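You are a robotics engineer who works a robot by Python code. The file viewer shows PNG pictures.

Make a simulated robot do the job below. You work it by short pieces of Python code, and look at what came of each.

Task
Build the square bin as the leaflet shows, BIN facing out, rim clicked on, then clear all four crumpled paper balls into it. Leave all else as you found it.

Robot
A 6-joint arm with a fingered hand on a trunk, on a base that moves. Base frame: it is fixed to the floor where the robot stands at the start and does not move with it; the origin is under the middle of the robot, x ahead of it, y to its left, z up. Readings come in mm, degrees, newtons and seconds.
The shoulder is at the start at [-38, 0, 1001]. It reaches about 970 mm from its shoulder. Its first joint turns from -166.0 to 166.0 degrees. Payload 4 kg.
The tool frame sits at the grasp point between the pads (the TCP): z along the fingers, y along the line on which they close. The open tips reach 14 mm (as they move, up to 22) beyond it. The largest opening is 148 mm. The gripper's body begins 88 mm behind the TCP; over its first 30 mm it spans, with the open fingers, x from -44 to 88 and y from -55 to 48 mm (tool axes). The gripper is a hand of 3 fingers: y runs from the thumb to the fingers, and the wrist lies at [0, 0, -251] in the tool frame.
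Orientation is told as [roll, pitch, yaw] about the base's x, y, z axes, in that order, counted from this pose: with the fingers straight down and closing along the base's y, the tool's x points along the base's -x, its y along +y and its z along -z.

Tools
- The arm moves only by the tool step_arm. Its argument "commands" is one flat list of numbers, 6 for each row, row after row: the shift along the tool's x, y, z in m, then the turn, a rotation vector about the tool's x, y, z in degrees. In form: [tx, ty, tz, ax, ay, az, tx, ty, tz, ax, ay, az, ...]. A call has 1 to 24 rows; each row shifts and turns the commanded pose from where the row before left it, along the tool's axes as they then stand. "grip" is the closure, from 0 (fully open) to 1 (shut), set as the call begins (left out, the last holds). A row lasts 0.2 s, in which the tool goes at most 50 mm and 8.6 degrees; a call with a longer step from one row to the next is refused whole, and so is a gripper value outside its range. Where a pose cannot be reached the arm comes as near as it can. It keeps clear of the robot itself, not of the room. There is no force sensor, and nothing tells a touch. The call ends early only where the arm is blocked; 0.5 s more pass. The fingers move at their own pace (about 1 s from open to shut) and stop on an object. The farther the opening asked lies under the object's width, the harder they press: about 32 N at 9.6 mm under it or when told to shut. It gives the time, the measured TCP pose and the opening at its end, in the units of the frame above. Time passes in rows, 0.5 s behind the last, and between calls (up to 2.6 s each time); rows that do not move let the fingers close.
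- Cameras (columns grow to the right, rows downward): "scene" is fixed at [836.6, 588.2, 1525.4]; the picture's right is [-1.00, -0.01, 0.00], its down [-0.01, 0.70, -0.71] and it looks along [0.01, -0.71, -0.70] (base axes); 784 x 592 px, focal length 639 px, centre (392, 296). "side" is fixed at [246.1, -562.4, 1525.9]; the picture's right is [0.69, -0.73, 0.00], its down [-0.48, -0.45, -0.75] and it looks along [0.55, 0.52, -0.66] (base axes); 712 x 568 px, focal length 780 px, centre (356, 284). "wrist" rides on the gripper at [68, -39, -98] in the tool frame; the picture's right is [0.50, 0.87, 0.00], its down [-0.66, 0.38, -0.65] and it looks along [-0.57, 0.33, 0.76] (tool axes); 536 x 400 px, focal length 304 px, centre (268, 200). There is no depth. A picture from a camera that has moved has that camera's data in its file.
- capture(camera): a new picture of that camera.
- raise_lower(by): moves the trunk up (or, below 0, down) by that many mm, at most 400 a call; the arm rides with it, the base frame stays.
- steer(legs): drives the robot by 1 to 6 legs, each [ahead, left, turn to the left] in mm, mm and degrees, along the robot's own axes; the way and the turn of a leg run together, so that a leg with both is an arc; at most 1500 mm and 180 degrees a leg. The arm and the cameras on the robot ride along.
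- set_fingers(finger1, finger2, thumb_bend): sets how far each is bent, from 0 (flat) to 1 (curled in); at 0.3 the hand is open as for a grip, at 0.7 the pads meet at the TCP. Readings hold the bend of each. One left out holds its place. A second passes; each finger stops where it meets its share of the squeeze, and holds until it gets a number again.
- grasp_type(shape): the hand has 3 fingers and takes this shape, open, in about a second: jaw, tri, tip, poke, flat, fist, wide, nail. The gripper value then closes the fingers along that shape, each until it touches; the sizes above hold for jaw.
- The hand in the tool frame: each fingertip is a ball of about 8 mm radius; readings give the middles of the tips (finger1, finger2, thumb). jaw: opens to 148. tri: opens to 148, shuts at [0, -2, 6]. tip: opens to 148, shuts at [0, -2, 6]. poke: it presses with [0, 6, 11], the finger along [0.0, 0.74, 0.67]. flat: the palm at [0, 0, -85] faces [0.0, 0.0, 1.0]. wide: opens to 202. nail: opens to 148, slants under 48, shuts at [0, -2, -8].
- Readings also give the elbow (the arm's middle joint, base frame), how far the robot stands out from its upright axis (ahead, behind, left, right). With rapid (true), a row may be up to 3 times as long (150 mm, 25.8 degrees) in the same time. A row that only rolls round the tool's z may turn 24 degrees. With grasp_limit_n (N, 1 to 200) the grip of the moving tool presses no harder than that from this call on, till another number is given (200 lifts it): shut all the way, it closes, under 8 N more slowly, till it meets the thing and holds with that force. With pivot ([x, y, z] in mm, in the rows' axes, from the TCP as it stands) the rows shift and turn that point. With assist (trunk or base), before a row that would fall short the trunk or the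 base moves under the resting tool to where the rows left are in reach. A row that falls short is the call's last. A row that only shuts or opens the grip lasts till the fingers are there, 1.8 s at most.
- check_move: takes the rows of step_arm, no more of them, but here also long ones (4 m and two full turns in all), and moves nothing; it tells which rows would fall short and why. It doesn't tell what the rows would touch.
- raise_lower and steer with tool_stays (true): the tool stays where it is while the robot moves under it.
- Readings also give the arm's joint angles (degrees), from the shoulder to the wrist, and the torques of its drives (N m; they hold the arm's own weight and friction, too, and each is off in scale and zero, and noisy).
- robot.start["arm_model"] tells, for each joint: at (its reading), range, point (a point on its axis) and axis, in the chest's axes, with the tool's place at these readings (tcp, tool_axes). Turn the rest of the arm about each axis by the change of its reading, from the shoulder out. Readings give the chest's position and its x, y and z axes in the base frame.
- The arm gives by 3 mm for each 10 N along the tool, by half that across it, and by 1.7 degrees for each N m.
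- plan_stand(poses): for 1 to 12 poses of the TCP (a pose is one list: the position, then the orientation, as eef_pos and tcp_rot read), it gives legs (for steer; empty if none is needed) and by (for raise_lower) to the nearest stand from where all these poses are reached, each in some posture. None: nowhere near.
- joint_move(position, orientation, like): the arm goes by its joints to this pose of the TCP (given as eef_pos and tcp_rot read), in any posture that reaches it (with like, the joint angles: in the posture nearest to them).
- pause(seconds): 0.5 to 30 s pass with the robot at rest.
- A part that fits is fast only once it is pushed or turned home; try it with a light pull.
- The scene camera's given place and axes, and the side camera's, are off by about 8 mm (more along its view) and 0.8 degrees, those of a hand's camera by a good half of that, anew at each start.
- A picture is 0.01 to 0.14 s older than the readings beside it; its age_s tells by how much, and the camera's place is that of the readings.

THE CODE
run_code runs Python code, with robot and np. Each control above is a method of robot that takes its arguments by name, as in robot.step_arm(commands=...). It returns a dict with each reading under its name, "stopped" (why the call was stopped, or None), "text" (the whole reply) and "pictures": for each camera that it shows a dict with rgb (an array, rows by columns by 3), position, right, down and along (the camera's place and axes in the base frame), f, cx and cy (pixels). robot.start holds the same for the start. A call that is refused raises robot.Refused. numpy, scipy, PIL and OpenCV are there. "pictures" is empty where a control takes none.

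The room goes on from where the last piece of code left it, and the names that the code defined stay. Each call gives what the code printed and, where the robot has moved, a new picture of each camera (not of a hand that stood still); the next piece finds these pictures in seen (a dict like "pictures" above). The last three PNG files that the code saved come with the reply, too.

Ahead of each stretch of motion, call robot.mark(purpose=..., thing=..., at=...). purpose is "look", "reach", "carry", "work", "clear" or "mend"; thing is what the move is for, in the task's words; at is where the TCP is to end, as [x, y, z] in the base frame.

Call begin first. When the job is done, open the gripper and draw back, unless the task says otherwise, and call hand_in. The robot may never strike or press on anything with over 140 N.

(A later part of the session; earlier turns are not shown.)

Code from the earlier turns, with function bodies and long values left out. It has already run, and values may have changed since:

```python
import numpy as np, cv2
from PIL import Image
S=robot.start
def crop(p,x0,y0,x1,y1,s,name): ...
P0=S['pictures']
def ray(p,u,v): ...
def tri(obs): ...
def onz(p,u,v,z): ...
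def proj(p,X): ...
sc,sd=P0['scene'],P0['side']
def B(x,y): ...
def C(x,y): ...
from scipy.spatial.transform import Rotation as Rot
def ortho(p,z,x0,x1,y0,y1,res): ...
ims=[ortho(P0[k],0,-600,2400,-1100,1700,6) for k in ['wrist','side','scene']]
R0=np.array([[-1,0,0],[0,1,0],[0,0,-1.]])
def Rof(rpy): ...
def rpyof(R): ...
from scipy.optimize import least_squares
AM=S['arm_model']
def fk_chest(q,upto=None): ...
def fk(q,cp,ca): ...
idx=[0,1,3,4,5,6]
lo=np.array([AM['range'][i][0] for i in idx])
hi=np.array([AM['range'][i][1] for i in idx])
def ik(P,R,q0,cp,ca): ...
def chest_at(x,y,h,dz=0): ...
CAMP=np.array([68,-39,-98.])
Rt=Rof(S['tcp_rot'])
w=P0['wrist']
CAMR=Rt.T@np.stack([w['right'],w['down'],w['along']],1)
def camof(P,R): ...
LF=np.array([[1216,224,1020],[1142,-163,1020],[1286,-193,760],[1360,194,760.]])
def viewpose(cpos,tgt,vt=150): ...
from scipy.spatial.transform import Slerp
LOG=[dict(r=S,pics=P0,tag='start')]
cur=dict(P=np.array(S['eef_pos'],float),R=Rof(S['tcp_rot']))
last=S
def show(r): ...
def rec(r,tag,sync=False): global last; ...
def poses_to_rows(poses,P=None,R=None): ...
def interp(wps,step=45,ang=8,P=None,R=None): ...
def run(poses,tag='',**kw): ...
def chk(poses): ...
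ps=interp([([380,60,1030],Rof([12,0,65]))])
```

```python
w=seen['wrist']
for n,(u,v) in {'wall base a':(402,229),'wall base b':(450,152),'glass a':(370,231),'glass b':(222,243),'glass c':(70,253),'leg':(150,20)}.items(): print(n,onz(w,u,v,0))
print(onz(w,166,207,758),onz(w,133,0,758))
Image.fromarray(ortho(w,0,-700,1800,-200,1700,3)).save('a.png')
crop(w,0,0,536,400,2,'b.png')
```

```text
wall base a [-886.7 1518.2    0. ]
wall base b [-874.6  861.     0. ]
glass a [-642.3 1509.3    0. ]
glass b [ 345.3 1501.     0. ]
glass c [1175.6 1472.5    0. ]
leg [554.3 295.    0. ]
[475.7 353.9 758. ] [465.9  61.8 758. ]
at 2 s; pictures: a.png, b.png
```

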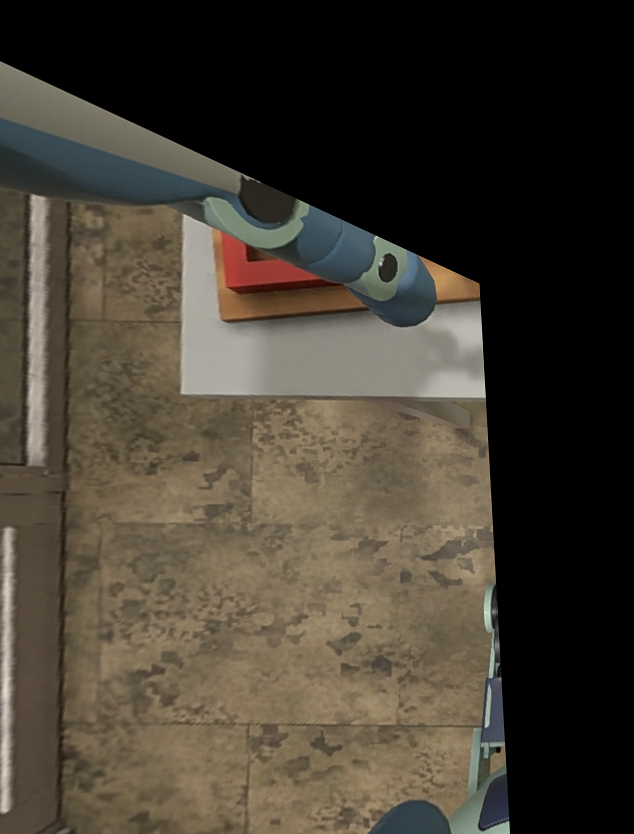

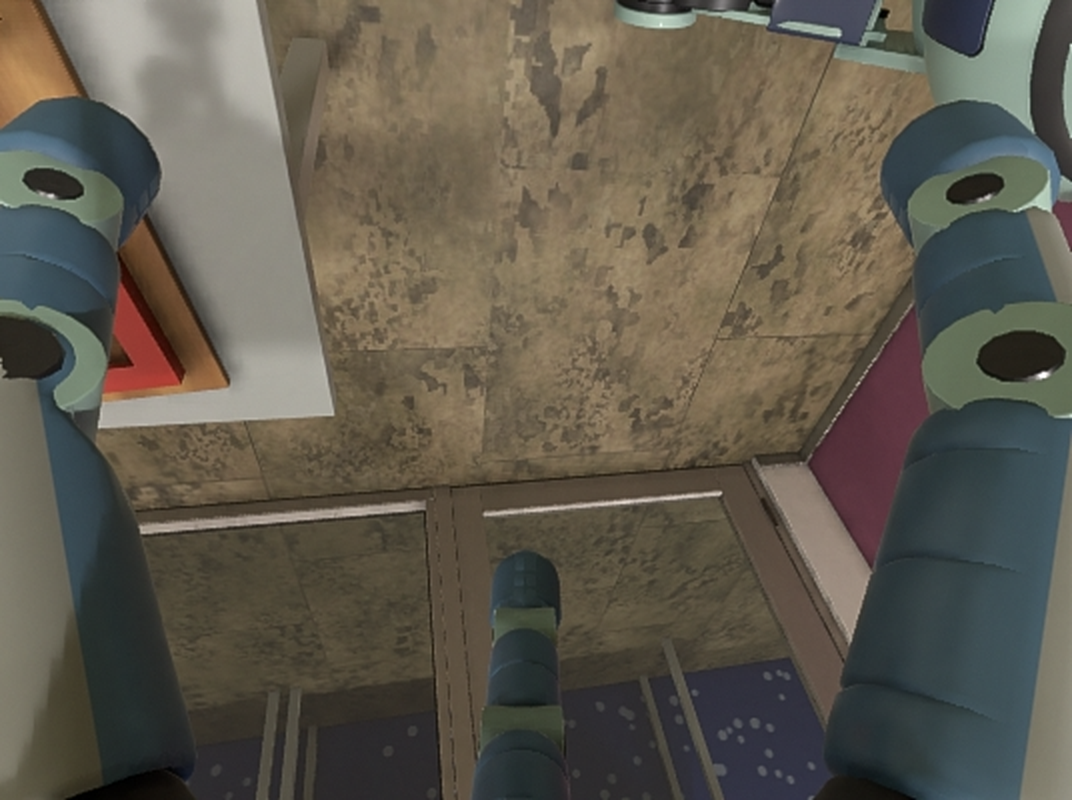

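```python
robot.mark(purpose='look',thing='leaflet',at=[1830,790,1030])
r=rec(robot.steer(legs=[[130,720,0],[1320,0,0]]),'drive1',sync=True)
print(r['text'])
```

```text
{'stopped': None, 'eef_pos': [1847.1, 782.6, 1027.8], 'tcp_rot': [12.1, 0.2, 65.7], 'width': 147.9, 'bend': [0.3, 0.3, 0.3], 'joint angles': [-5.4, 3.2, 0.0, 95.2, 5.0, 80.9, -150.7], 'joint torques': [-0.37, -10.08, -0.44, -5.11, 0.02, 0.13, -0.03], 'robot x, y, heading': [1465.4, 720.7, 0.4], 'stands out': [477.0, 316.0, 363.0, 260.0], 'trunk travel left (down, up)': [-150.0, 167.0]}
time: 15.2
eef_pos: [1847.1, 782.6, 1027.8]
tcp_rot: [12.1, 0.2, 65.7]
width: 147.9
shape: jaw
bend: [0.3, 0.3, 0.3]
fingertips: [[69.9, 41.2, 5.8], [-71.6, 40.9, 7.0], [0.2, -82.1, 5.9]]
joint angles: [-5.4, 3.2, 0.0, 95.2, 5.0, 80.9, -150.7]
joint torques: [-0.37, -10.08, -0.44, -5.11, 0.02, 0.13, -0.03]
elbow: [1559.4, 722.5, 1354.9]
trunk travel left (down, up): [-150.0, 167.0]
robot x, y, heading: [1465.4, 720.7, 0.4]
stands out: [477.0, 316.0, 363.0, 260.0]
chest position: [1400.5, 715.1, 1006.5]
chest axes: [[0.9805, 0.0144, -0.196], [-0.0147, 0.9999, 0.0], [0.1959, 0.0029, 0.9806]]
at 15 s; pictures: scene, wrist, side
```

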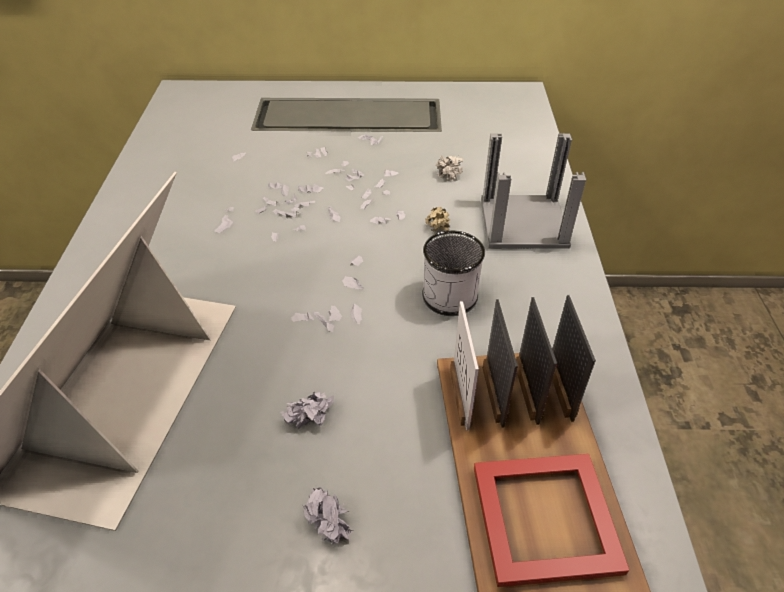

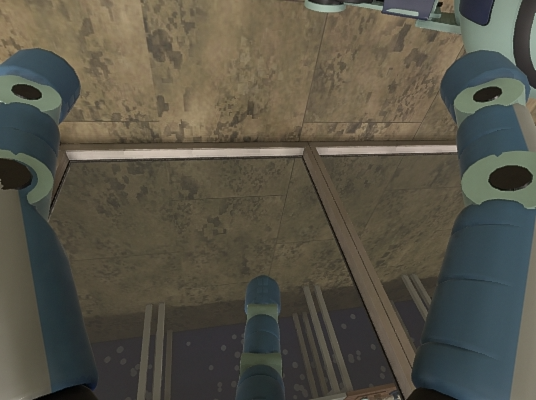

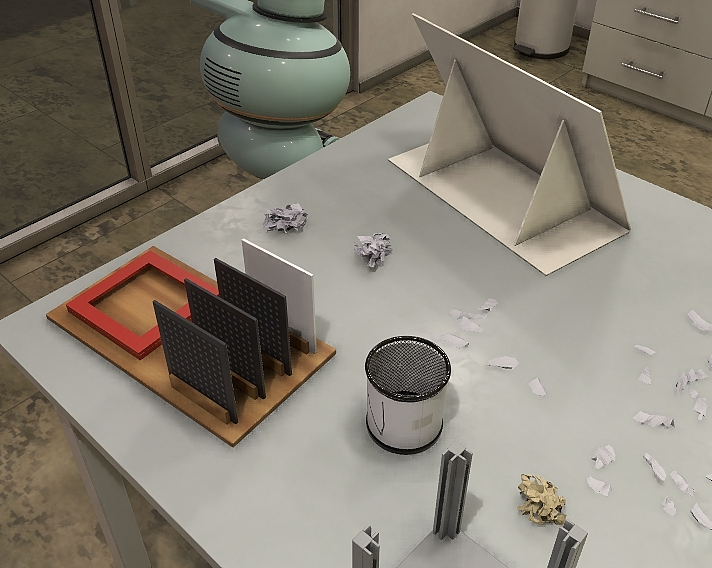

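```python
def chest(): return np.array(last['chest position']),last['chest axes']
def jpath(P,R,qguess,step=45,ang=8):
    q0=np.array(last['joint angles']);q1,e=ik(P,R,qguess,*chest());print('q1',q1,e)
    for n in range(2,80):
        ps=[fk(q0+(q1-q0)*i/n,*chest())[:2] for i in range(1,n+1)];ps[-1]=(np.array(P,float),R)
        rows=np.array(poses_to_rows(ps))
        if np.linalg.norm(rows[:,:3],axis=1).max()*1000<=step and np.linalg.norm(rows[:,3:],axis=1).max()<=ang: return ps
P,R=viewpose(np.array([1565,110,1120.]),LF.mean(0)+[0,25,-10],vt=165)
print(P.round(),rpyof(R).round(),[proj(camof(P,R),x).round() for x in LF])
ps=jpath(P,R,[85,38,0,50,-8,85,15],48,8.4);print(len(ps),np.array([p for p,_ in ps]).round()[::3])
```

```text
[1461.   87. 1053.] [ 10. -16. 161.] [array([ 93., 268.]), array([384., 300.]), array([419., 109.]), array([155.,   3.])]
q1 [85.9 39.6  0.  50.1 -7.6 86.9 23. ] 0.0
32 [[1859.  760. 1026.]
 [1883.  691. 1022.]
 [1895.  615. 1018.]
 [1893.  536. 1017.]
 [1877.  455. 1016.]
 [1846.  376. 1018.]
 [1801.  301. 1022.]
 [1741.  233. 1027.]
 [1669.  174. 1034.]
 [1586.  127. 1041.]
 [1494.   94. 1050.]]
at 15 s; pictures: none, as the robot has not moved
```

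```python
ps=jpath(P,R,[85,38,0,50,-8,85,15],70,12);print(len(ps))
robot.mark(purpose='look',thing='leaflet',at=[float(x) for x in P])
r=run(ps,'leaflet',rapid=True)
w=r['pictures']['wrist']
def rectify(w,C4,W=1200,H=880):
    src=np.float32([proj(w,x)-0.5 for x in C4]);m=40
    dst=np.float32([[W-m,m],[m,m],[m,H-m],[W-m,H-m]])
    return cv2.warpPerspective(np.asarray(w['rgb']).astype(np.uint8),cv2.getPerspectiveTransform(src,dst),(W,H),flags=cv2.INTER_CUBIC)
Image.fromarray(rectify(w,LF)).save('a.png')
```

```text
q1 [85.9 39.6  0.  50.1 -7.6 86.9 23. ] 0.0
23
{'stopped': None, 'eef_pos': [1460.1, 84.8, 1053.4], 'tcp_rot': [9.4, -16.1, 161.3], 'width': 147.9, 'bend': [0.3, 0.3, 0.3], 'joint angles': [86.2, 40.8, 0.0, 48.1, -7.3, 88.0, 22.5], 'joint torques': [2.4, -15.74, -0.02, -5.18, -0.39, -0.12, -0.15], 'robot x, y, heading': [1465.3, 720.7, 0.4], 'stands out': [260.0, 316.0, 363.0, 707.0], 'trunk travel left (down, up)': [-150.0, 167.0]}
err [-1.3 -2.3  0.5] [ 0.32 -0.4   0.07]
Traceback (most recent call last):
  File "code10", line 5, in <module>
    w=r['pictures']['wrist']
      ~~~~~~~~~~~~~^^^^^^^^^
KeyError: 'wrist'
at 20 s; pictures: scene, wrist, side
```

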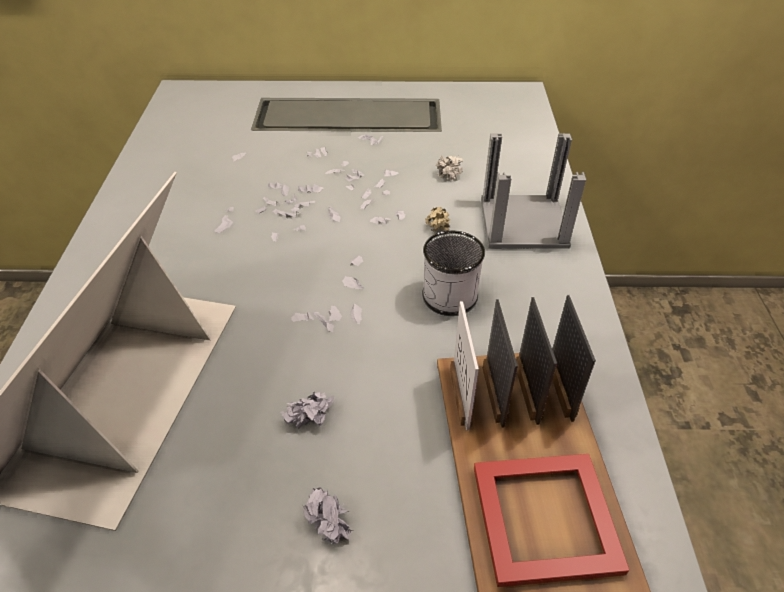

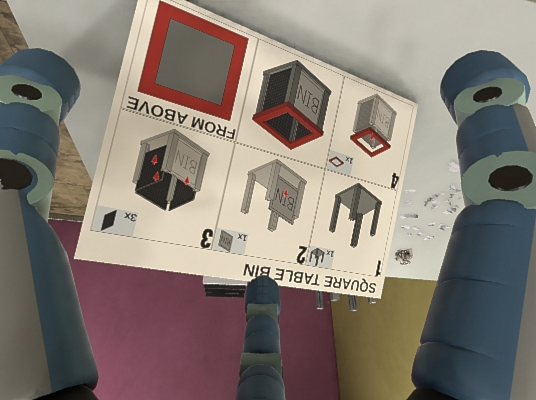

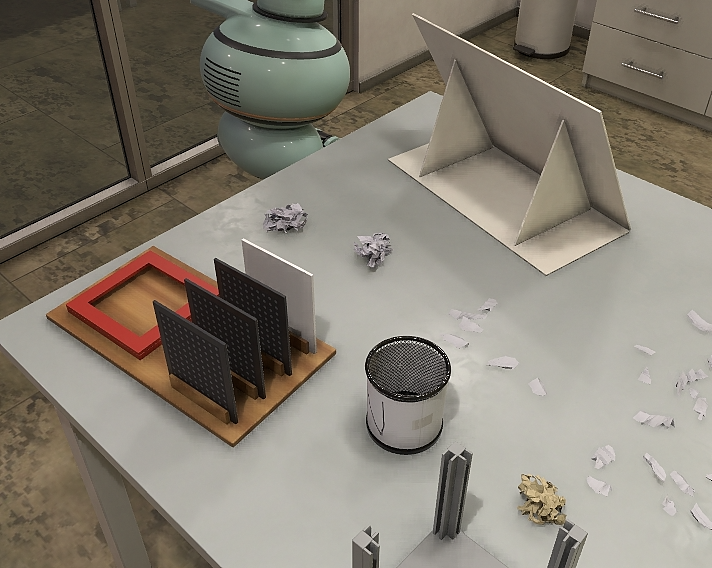

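```python
VIEWS=[]
def keep(tag,pics=None):
    VIEWS.append(dict(tag=tag,pics=dict(pics if pics is not None else seen),r=last,cmd=(cur['P'].copy(),cur['R'].copy())))
keep('leaflet')
print(r['pictures'].keys())
w=seen['wrist']
acc=[np.asarray(w['rgb']).astype(float)]
for i in range(5):
    c=robot.capture(camera='wrist');acc.append(np.asarray(c['pictures']['wrist']['rgb']).astype(float))
print([np.abs(a-acc[0]).mean() for a in acc])
img=np.mean(acc,0).astype(np.uint8)
src=np.float32([[75,259],[381,298],[417,103],[144,-22]]);W,H,m=1500,1120,30
dst=np.float32([[W-m,m],[m,m],[m,H-m],[W-m,H-m]])
Image.fromarray(cv2.warpPerspective(img,cv2.getPerspectiveTransform(src,dst),(W,H),flags=cv2.INTER_LANCZOS4)).save('a.png')
```

```text
dict_keys([])
[np.float64(0.0), np.float64(10.806553171641792), np.float64(14.477028917910447), np.float64(7.086725746268657), np.float64(11.88813277363184), np.float64(23.266948072139304)]
at 20 s; pictures: a.png
```

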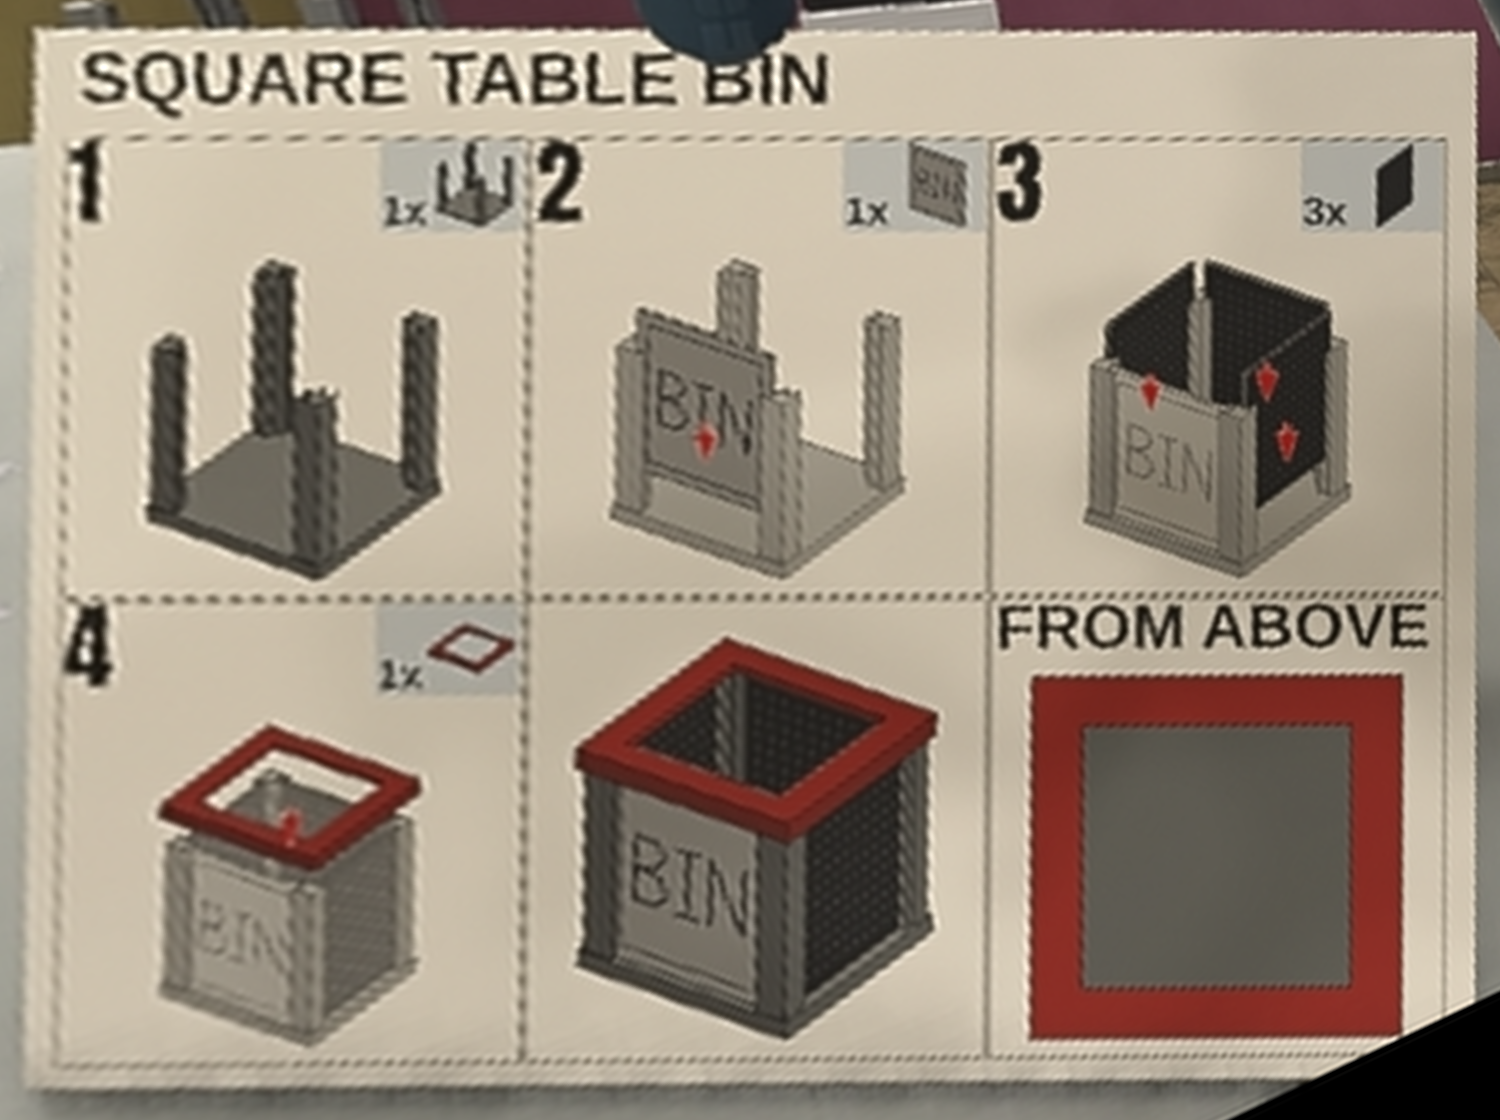

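```python
sd1=seen['side']
for n,(u,v) in {'belly':(275,72),'pelvis':(270,135),'knee':(335,140)}.items():
    o,d=ray(sd1,u,v);print(n,(o+d*((716 if n!='knee' else 600)-o[1])/d[1]).round())
crop(sd1,170,0,390,200,4,'a.png')
T={'white':([737,31,890],-84),'whiteup':([737,31,1050],-84),'p1':([588,16,890],-84),'binfarup':([651,-409,1050],-90),'binnear':([522,-409,890],-90),'bin-y':([587,-477,1050],0),'bin+y':([587,-342,890],-180),
'rim':([644,150,780],-174),'A':([955,62,778],-84),'B':([916,218,778],-84),'C':([753,-375,778],-90),'D':([727,-553,778],-90)}
for st in ((280,-160,0),(320,-80,0),(340,-60,0)):
    print(st)
    for n,(p,y) in T.items(): print('  ',n,*ik(np.array(p,float),Rof([0,0,y]),[0,20,0,80,0,70,-92-y],*chest_at(*st)))
print(robot.plan_stand(poses=[p+[0,0,y] for p,y in T.values()])['text'])
```

```text
belly [1332.  716.  713.]
pelvis [1302.  716.  561.]
knee [1406.  600.  549.]
(280, -160, 0)
   white [-22.7  20.3   0.   93.4  -5.2  56.   19.2] 0.0
   whiteup [-24.1  13.2   0.   77.3  -4.7  79.2  18.6] 0.0
   p1 [-29.4   2.6   0.  122.5  -7.8  45.3  28.5] 0.0
   binfarup [ 35.9   5.9   0.   89.6   6.8  75.5 -37.1] 0.0
   binnear [ 45.    2.5   0.  125.1  11.3  44.9 -52.5] 0.0
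   bin-y [  48.4    5.7    0.    91.8    8.7   75.1 -140.1] 0.0
   bin+y [ 30.2   2.8   0.  122.3   8.   45.3  54.7] 0.0
   rim [-38.6  29.    0.  102.7 -11.   40.  130.5] 0.0
   A [-17.8  71.3   0.   12.1  -3.5  83.6  11.7] 18.6
   B [-30.   72.4   0.   12.1  -5.7  81.   23.9] 38.6
   C [ 23.3  33.    0.   91.9   6.3  44.9 -27.4] 0.0
   D [ 39.8  43.9   0.   72.7   8.8  54.9 -44.3] 0.0
(320, -80, 0)
   white [-14.9  11.7   0.  107.1  -3.7  50.4  11. ] 0.0
   whiteup [-16.    2.9   0.   91.6  -3.2  74.6  10.6] 0.0
   p1 [-19.4  -6.9   0.  134.3  -5.6  42.1  17.3] 0.0
   binfarup [ 47.2   9.6   0.   86.2   8.5  76.6 -48.6] 0.0
   binnear [ 57.5   8.4   0.  119.2  13.1  47.  -66. ] 0.0
   bin-y [  58.7   12.2    0.    84.8    9.9   77.2 -150.4] 0.0
   bin+y [ 43.8   5.8   0.  120.2  10.8  46.3  39.3] 0.0
   rim [-33.4  20.4   0.  119.1 -11.9  31.6 127. ] 0.0
   A [-12.3  53.8   0.   47.7  -2.6  67.5   7. ] 0.0
   B [-25.8  58.2   0.   40.3  -5.2  71.3  21. ] 0.0
   C [ 32.8  34.    0.   91.6   8.6  45.2 -38.3] 0.0
   D [ 47.6  49.1   0.   64.3   9.7  59.3 -52. ] 0.0
(340, -60, 0)
   white [-12.9   8.6   0.  111.9  -3.3  48.5   8.9] 0.0
   whiteup [-14.   -0.9   0.   96.5  -2.8  73.4   8.5] 0.0
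   p1 [-16.8 -10.5   0.  138.4  -4.9  41.4  14.2] 0.0
   binfarup [ 50.8   9.9   0.   86.4   9.   76.6 -52.3] 0.0
   binnear [ 61.5   9.7   0.  118.3  13.5  47.4 -70.3] 0.0
   bin-y [  62.    13.4    0.    83.8   10.2   77.6 -153.7] 0.0
   bin+y [ 48.    6.2   0.  120.4  11.6  46.4  34.5] 0.0
   rim [-32.5  17.6   0.  124.5 -12.6  28.9 127.1] 0.0
   A [-10.9  48.6   0.   58.4  -2.4  62.    5.8] 0.0
   B [-25.   51.4   0.   54.2  -5.3  64.2  20.9] 0.0
   C [ 35.7  33.6   0.   93.    9.4  44.6 -41.9] 0.0
   D [ 50.1  49.7   0.   63.8  10.   59.6 -54.6] 0.0
legs: [[-1050.0, -750.0, 0.0]]
by: -100.0
at 20 s; pictures: scene, wrist, side, a.png
```

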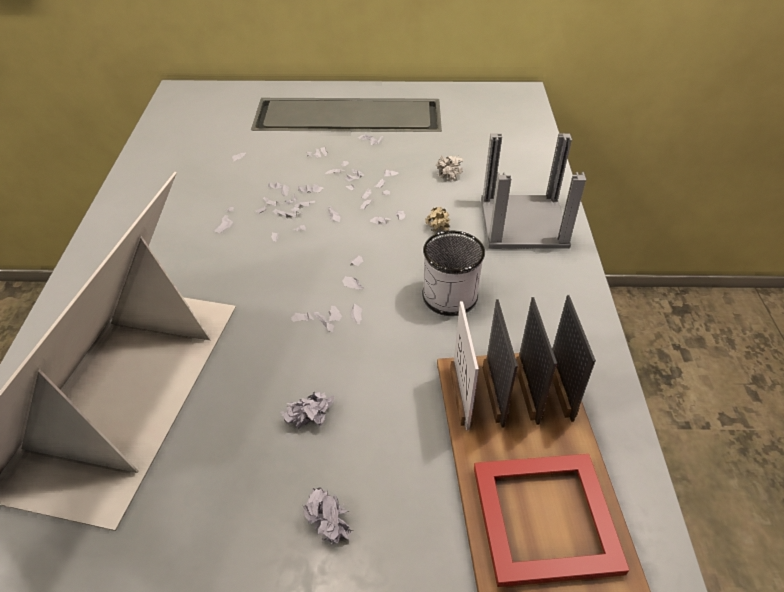

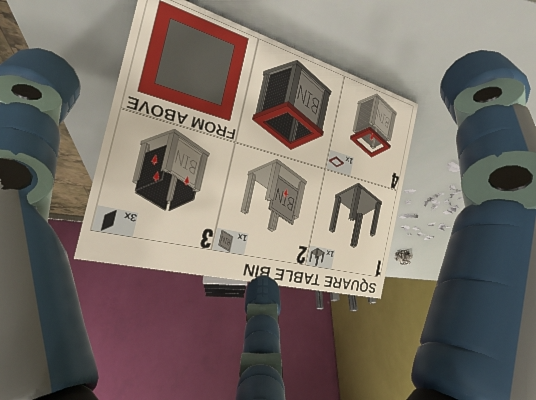

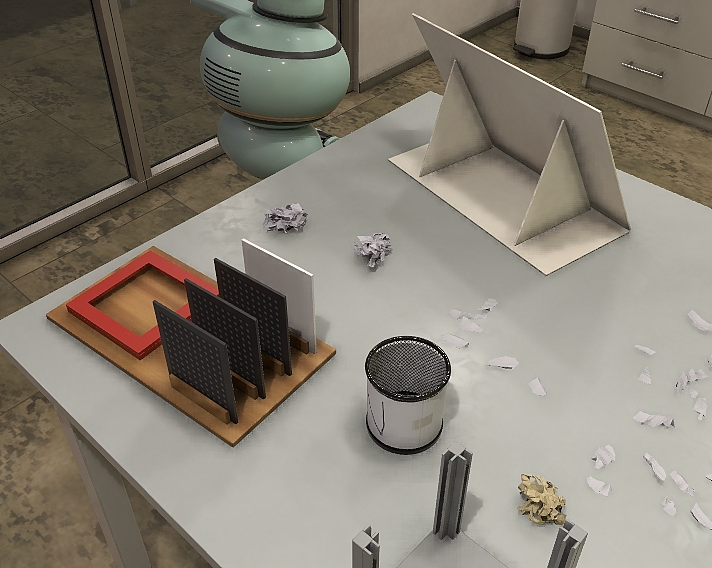

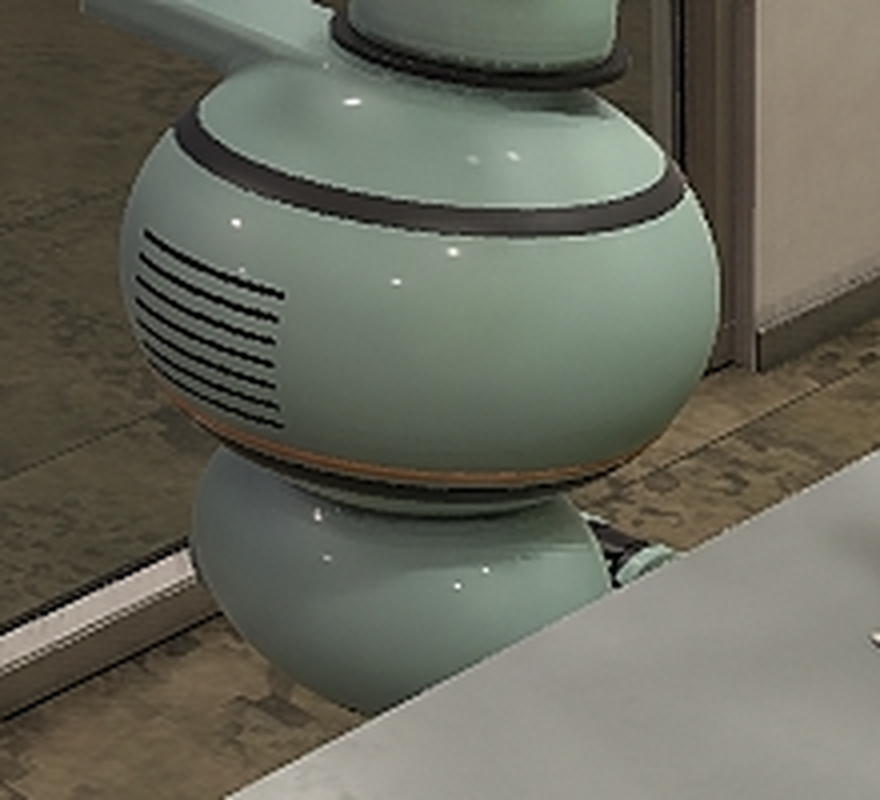

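```python
def avg(cam,n=6):
    ims=[]
    for i in range(n):
        c=robot.capture(camera=cam)['pictures'][cam];ims.append(np.asarray(c['rgb']).astype(np.float32))
    c=dict(c);c['rgb']=np.mean(ims,0);return c
SC0=avg('scene',12);SD0=avg('side',12)
WP=np.array([[746,-27,904.8],[734,89,904.8],[734,89,766],[746,-27,766]])
src=np.float32([B(161,88),B(224,356),B(182,598),B(139,330)])-0.5
dst=np.float32([[20,20],[480,20],[480,570],[20,570]])
Image.fromarray(cv2.warpPerspective(SC0['rgb'].astype(np.uint8),cv2.getPerspectiveTransform(src,dst),(500,590),flags=cv2.INTER_CUBIC)).save('a.png')
bx,by,bh=last['robot x, y, heading']
P=np.array([bx+370,by+120,1020]);R=Rof([0,0,-84])
ps=jpath(P,R,[-15,0,0,100,-3,70,10],70,12);print(len(ps),np.array([p for p,_ in ps]).round()[::2])
robot.mark(purpose='reach',thing='BIN panel',at=[690,40,1020])
r=run(ps,'fold',rapid=True)
if not r['stopped']:
    r=rec(robot.steer(legs=[[-1345,10,0],[40,-660,0],[150,-150,0]]),'drive2',sync=True)
```

```text
q1 [-19.   -2.8   0.  104.2  -3.9  67.9  15. ] 0.0
17 [[1527.   99. 1047.]
 [1652.  151. 1035.]
 [1756.  229. 1026.]
 [1837.  325. 1018.]
 [1890.  434. 1014.]
 [1914.  546. 1012.]
 [1911.  656. 1013.]
 [1883.  756. 1016.]
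 [1835.  841. 1020.]]
{'stopped': None, 'eef_pos': [1832.8, 840.1, 1020.8], 'tcp_rot': [0.1, -0.1, -84.1], 'width': 147.9, 'bend': [0.3, 0.3, 0.3], 'joint angles': [-18.9, -3.0, 0.0, 104.4, -4.2, 67.9, 15.0], 'joint torques': [-0.73, -8.82, -0.26, -4.7, 0.07, 0.16, -0.11], 'robot x, y, heading': [1465.3, 720.7, 0.4], 'stands out': [428.0, 316.0, 363.0, 260.0], 'trunk travel left (down, up)': [-150.0, 167.0]}
err [-2.5 -0.6  0.8] [-0.09 -0.11 -0.1 ]
{'stopped': None, 'eef_pos': [711.7, 25.8, 1021.5], 'tcp_rot': [0.0, -0.2, -83.7], 'width': 147.9, 'bend': [0.3, 0.3, 0.3], 'joint angles': [-18.7, -3.0, 0.0, 104.4, -4.0, 68.0, 14.8], 'joint torques': [-0.57, -9.21, 0.02, -4.48, 0.11, 0.14, -0.1], 'robot x, y, heading': [348.1, -99.7, 1.2], 'stands out': [428.0, 316.0, 363.0, 260.0], 'trunk travel left (down, up)': [-150.0, 167.0]}
at 38 s; pictures: scene, wrist, side, a.png
```

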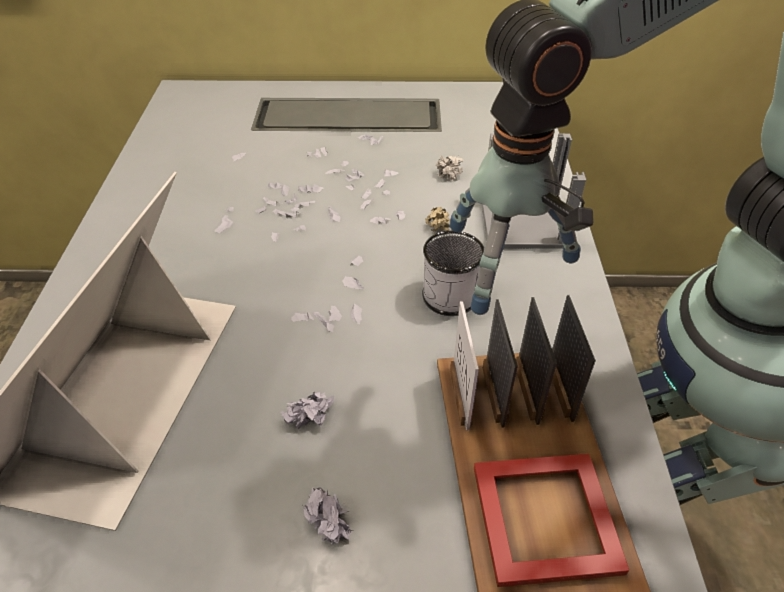

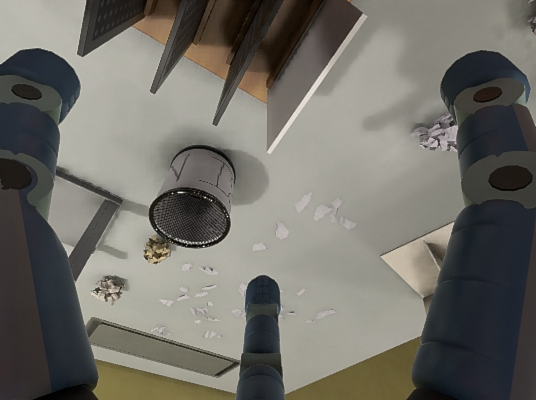

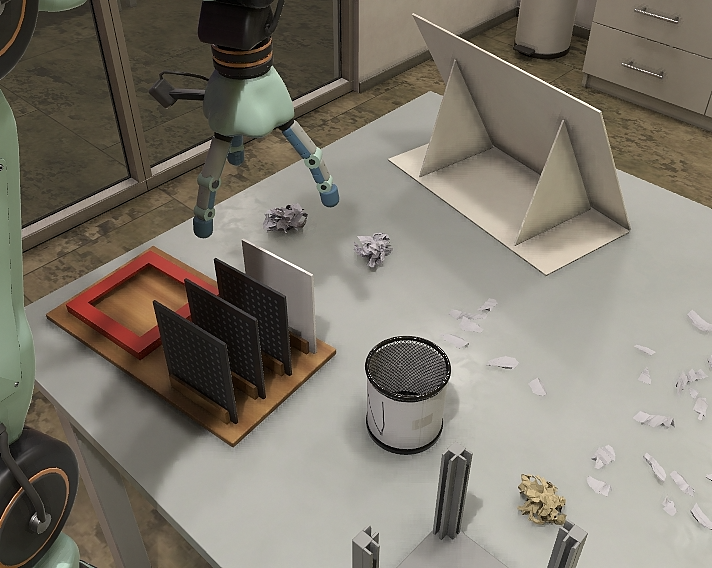

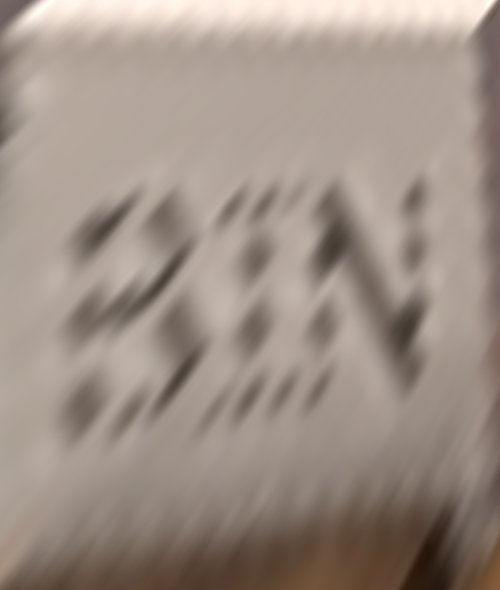

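```python
def snap(tag,n=6):
    pics={c:avg(c,n) for c in ['scene','side','wrist']};keep(tag,pics);return pics
V1=snap('stand')
def zoom(p,x0,y0,x1,y1,s,name=None,gamma=1.0,lines=None,pts=None):
    a=np.asarray(p['rgb']).astype(np.float32);a=(255*(a/255)**gamma).clip(0,255).astype(np.uint8)
    im=np.array(Image.fromarray(a).crop((x0,y0,x1,y1)).resize((int((x1-x0)*s),int((y1-y0)*s)),Image.BICUBIC))
    for l in (lines or []):
        a,b=[((np.array(q)-[x0,y0])*s*16-8).astype(int) for q in l[:2]]
        cv2.line(im,tuple(map(int,a)),tuple(map(int,b)),l[2] if len(l)>2 else (0,255,0),1,cv2.LINE_AA,4)
    for q in (pts if pts is not None else []):
        a=((np.array(q)-[x0,y0])*s*16-8).astype(int);cv2.circle(im,tuple(map(int,a)),24,(255,0,255),-1,cv2.LINE_AA,4)
    if name: Image.fromarray(im).save(name)
    return im
zoom(V1['wrist'],60,0,380,170,4,'a.png',0.6)
zoom(SD0,340,440,600,568,6,'b.png',0.8)
zoom(SC0,475,125,595,255,9,'c.png',0.8)
print(last['eef_pos'],last['tcp_rot'],V1['wrist']['position'],Rof(last['tcp_rot']).T@(V1['wrist']['position']-last['eef_pos']))
```

```text
[711.7, 25.8, 1021.5] [0.0, -0.2, -83.7] [ 665.4   91.4 1118.9] [ 69.94411964 -38.82182143 -97.64474543]
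at 38 s; pictures: a.png, b.png, c.png
```

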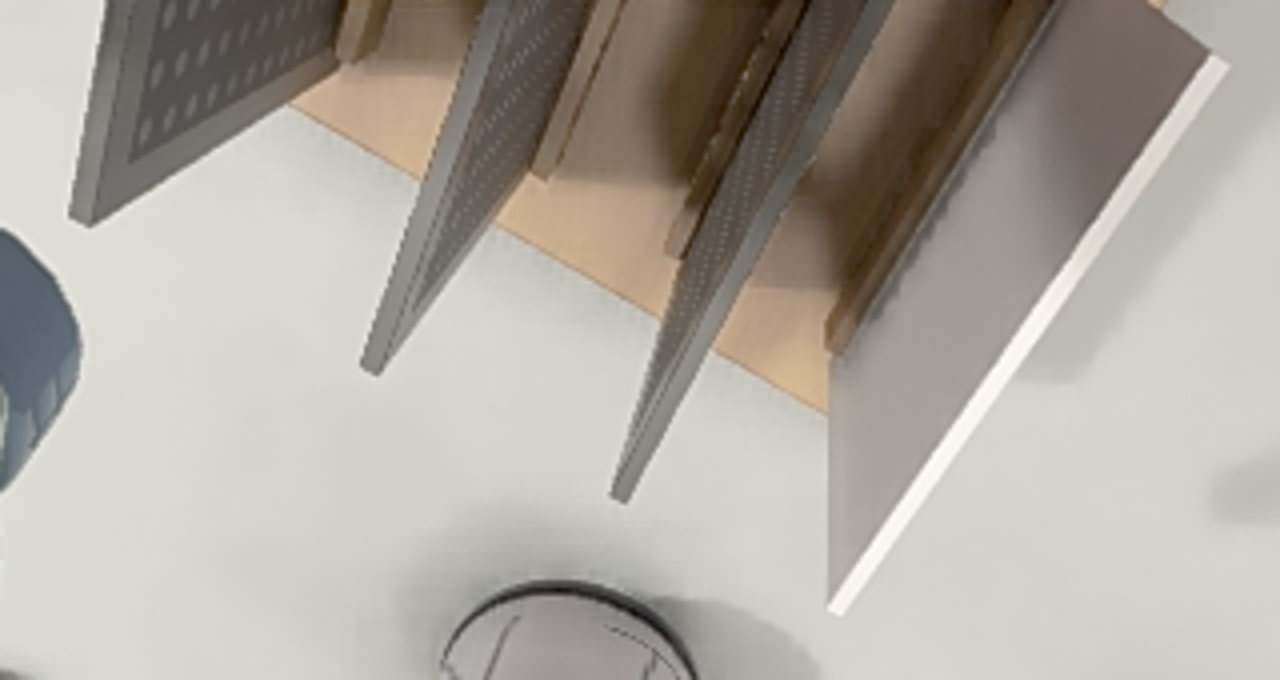

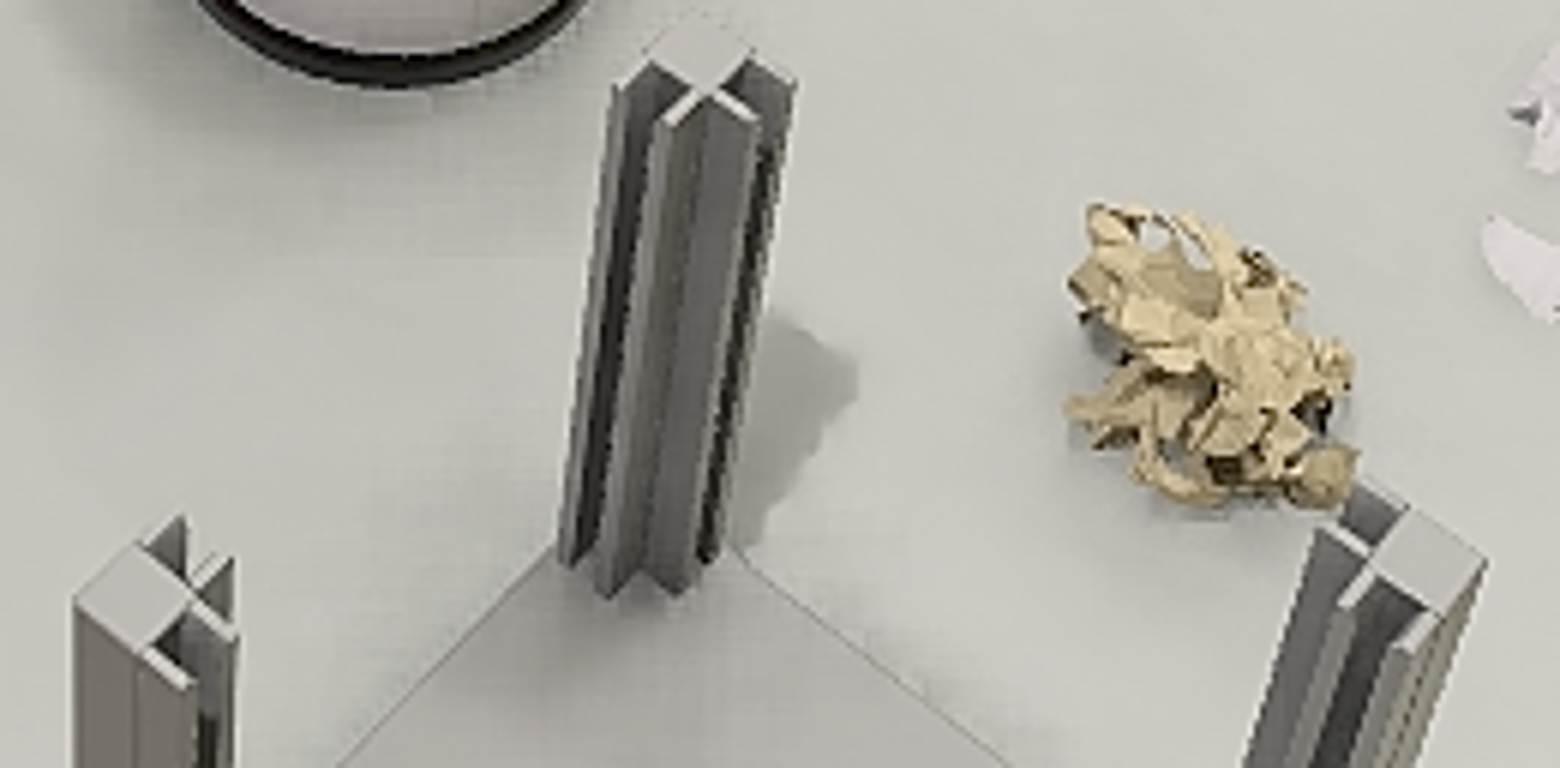

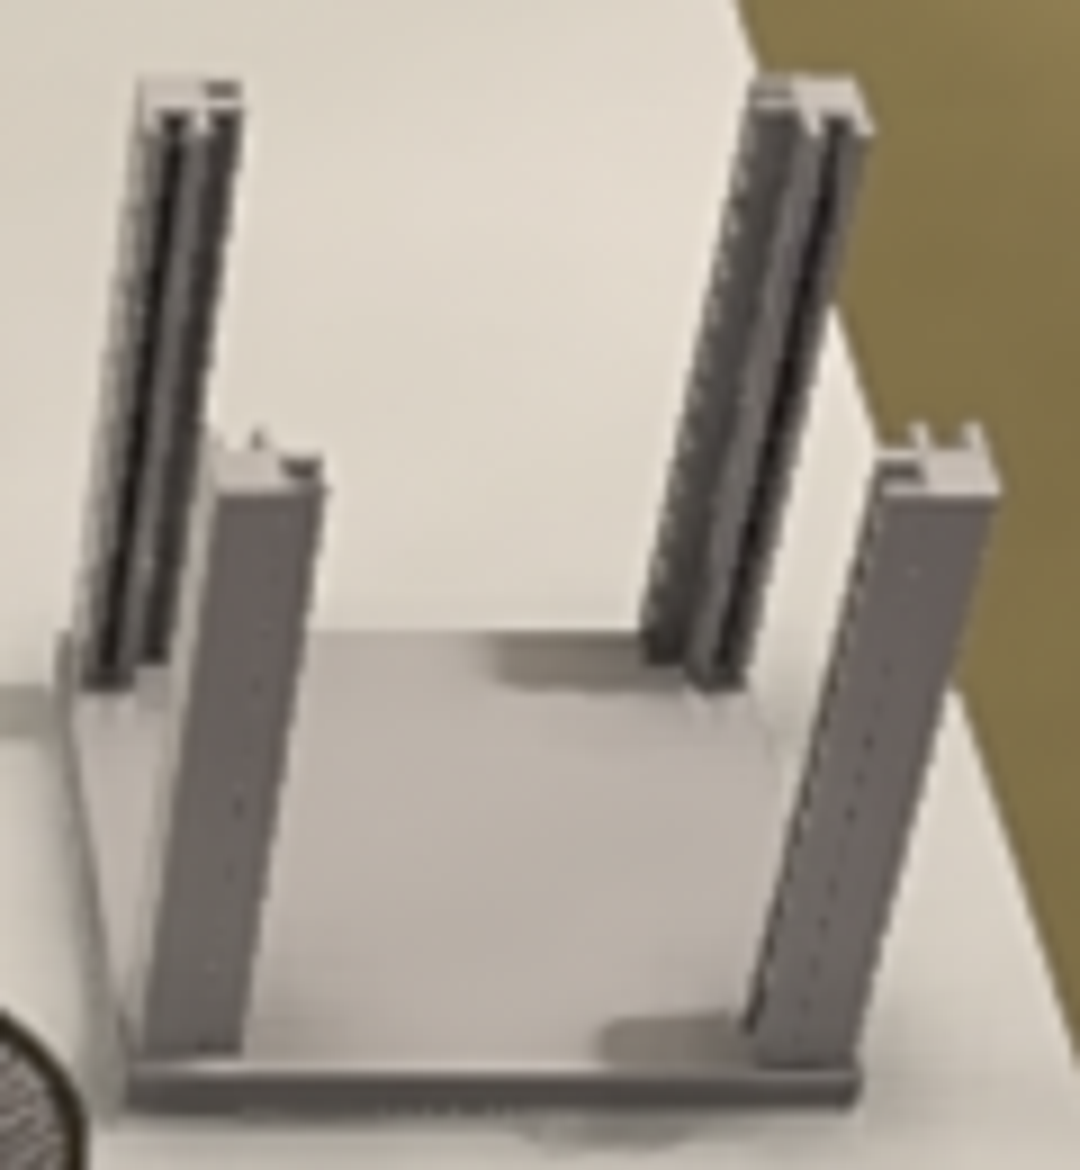

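```python
def camR(p): return np.stack([p['right'],p['down'],p['along']],1)
for v in [dict(pics=P0,r=S,cmd=(np.array(S['eef_pos']),Rof(S['tcp_rot'])))]+VIEWS:
    w=v['pics']['wrist'];r_=v['r'];Rr=Rof(r_['tcp_rot'])
    pf,Rf,_=fk(r_['joint angles'],np.array(r_['chest position']),r_['chest axes'])
    print('eef',r_['eef_pos'],'cmd',v['cmd'][0].round(1),'fk',pf.round(1))
    print('  cam in eef',(Rr.T@(w['position']-r_['eef_pos'])).round(1),'in fk',(Rf.T@(w['position']-pf)).round(1),'in cmd',(v['cmd'][1].T@(w['position']-v['cmd'][0])).round(1),Rot.from_matrix(Rr.T@camR(w)@CAMR.T).as_rotvec(degrees=True).round(2))
for i in range(3):
    c=robot.capture(camera='wrist');print(c['pictures']['wrist']['position'],c.get('eef_pos'),c.get('tcp_rot'))
zoom(V1['wrist'],30,130,290,400,4,'a.png',0.7)
zoom(SD0,30,225,350,455,4.5,'b.png',0.7)
zoom(SC0,425,285,665,592,4.5,'c.png',0.7)
```

```text
eef [384.8, -155.2, 954.4] cmd [ 384.8 -155.2  954.4] fk [ 385.3 -156.6  954. ]
  cam in eef [ 66.  -38.3 -98.3] in fk [ 66.5 -37.  -98.7] in cmd [ 66.  -38.3 -98.3] [0. 0. 0.]
eef [1460.1, 84.8, 1053.4] cmd [1461.4   87.1 1052.9] fk [1460.1   83.5 1052.6]
  cam in eef [ 68.7 -39.2 -97.1] in fk [ 67.8 -40.2 -98.2] in cmd [ 67.5 -36.  -97.5] [-0.13 -0.13 -0.04]
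eef [711.7, 25.8, 1021.5] cmd [ 711.7   25.8 1021.5] fk [ 711.1   25.4 1020.1]
  cam in eef [ 69.9 -38.8 -97.6] in fk [ 70.4 -38.4 -98.9] in cmd [ 69.9 -38.8 -97.6] [-0.07  0.06 -0.1 ]
[ 665.4   91.4 1118.9] None None
[ 665.4   91.4 1118.9] None None
[ 665.4   91.4 1118.9] None None
at 38 s; pictures: a.png, b.png, c.png
```

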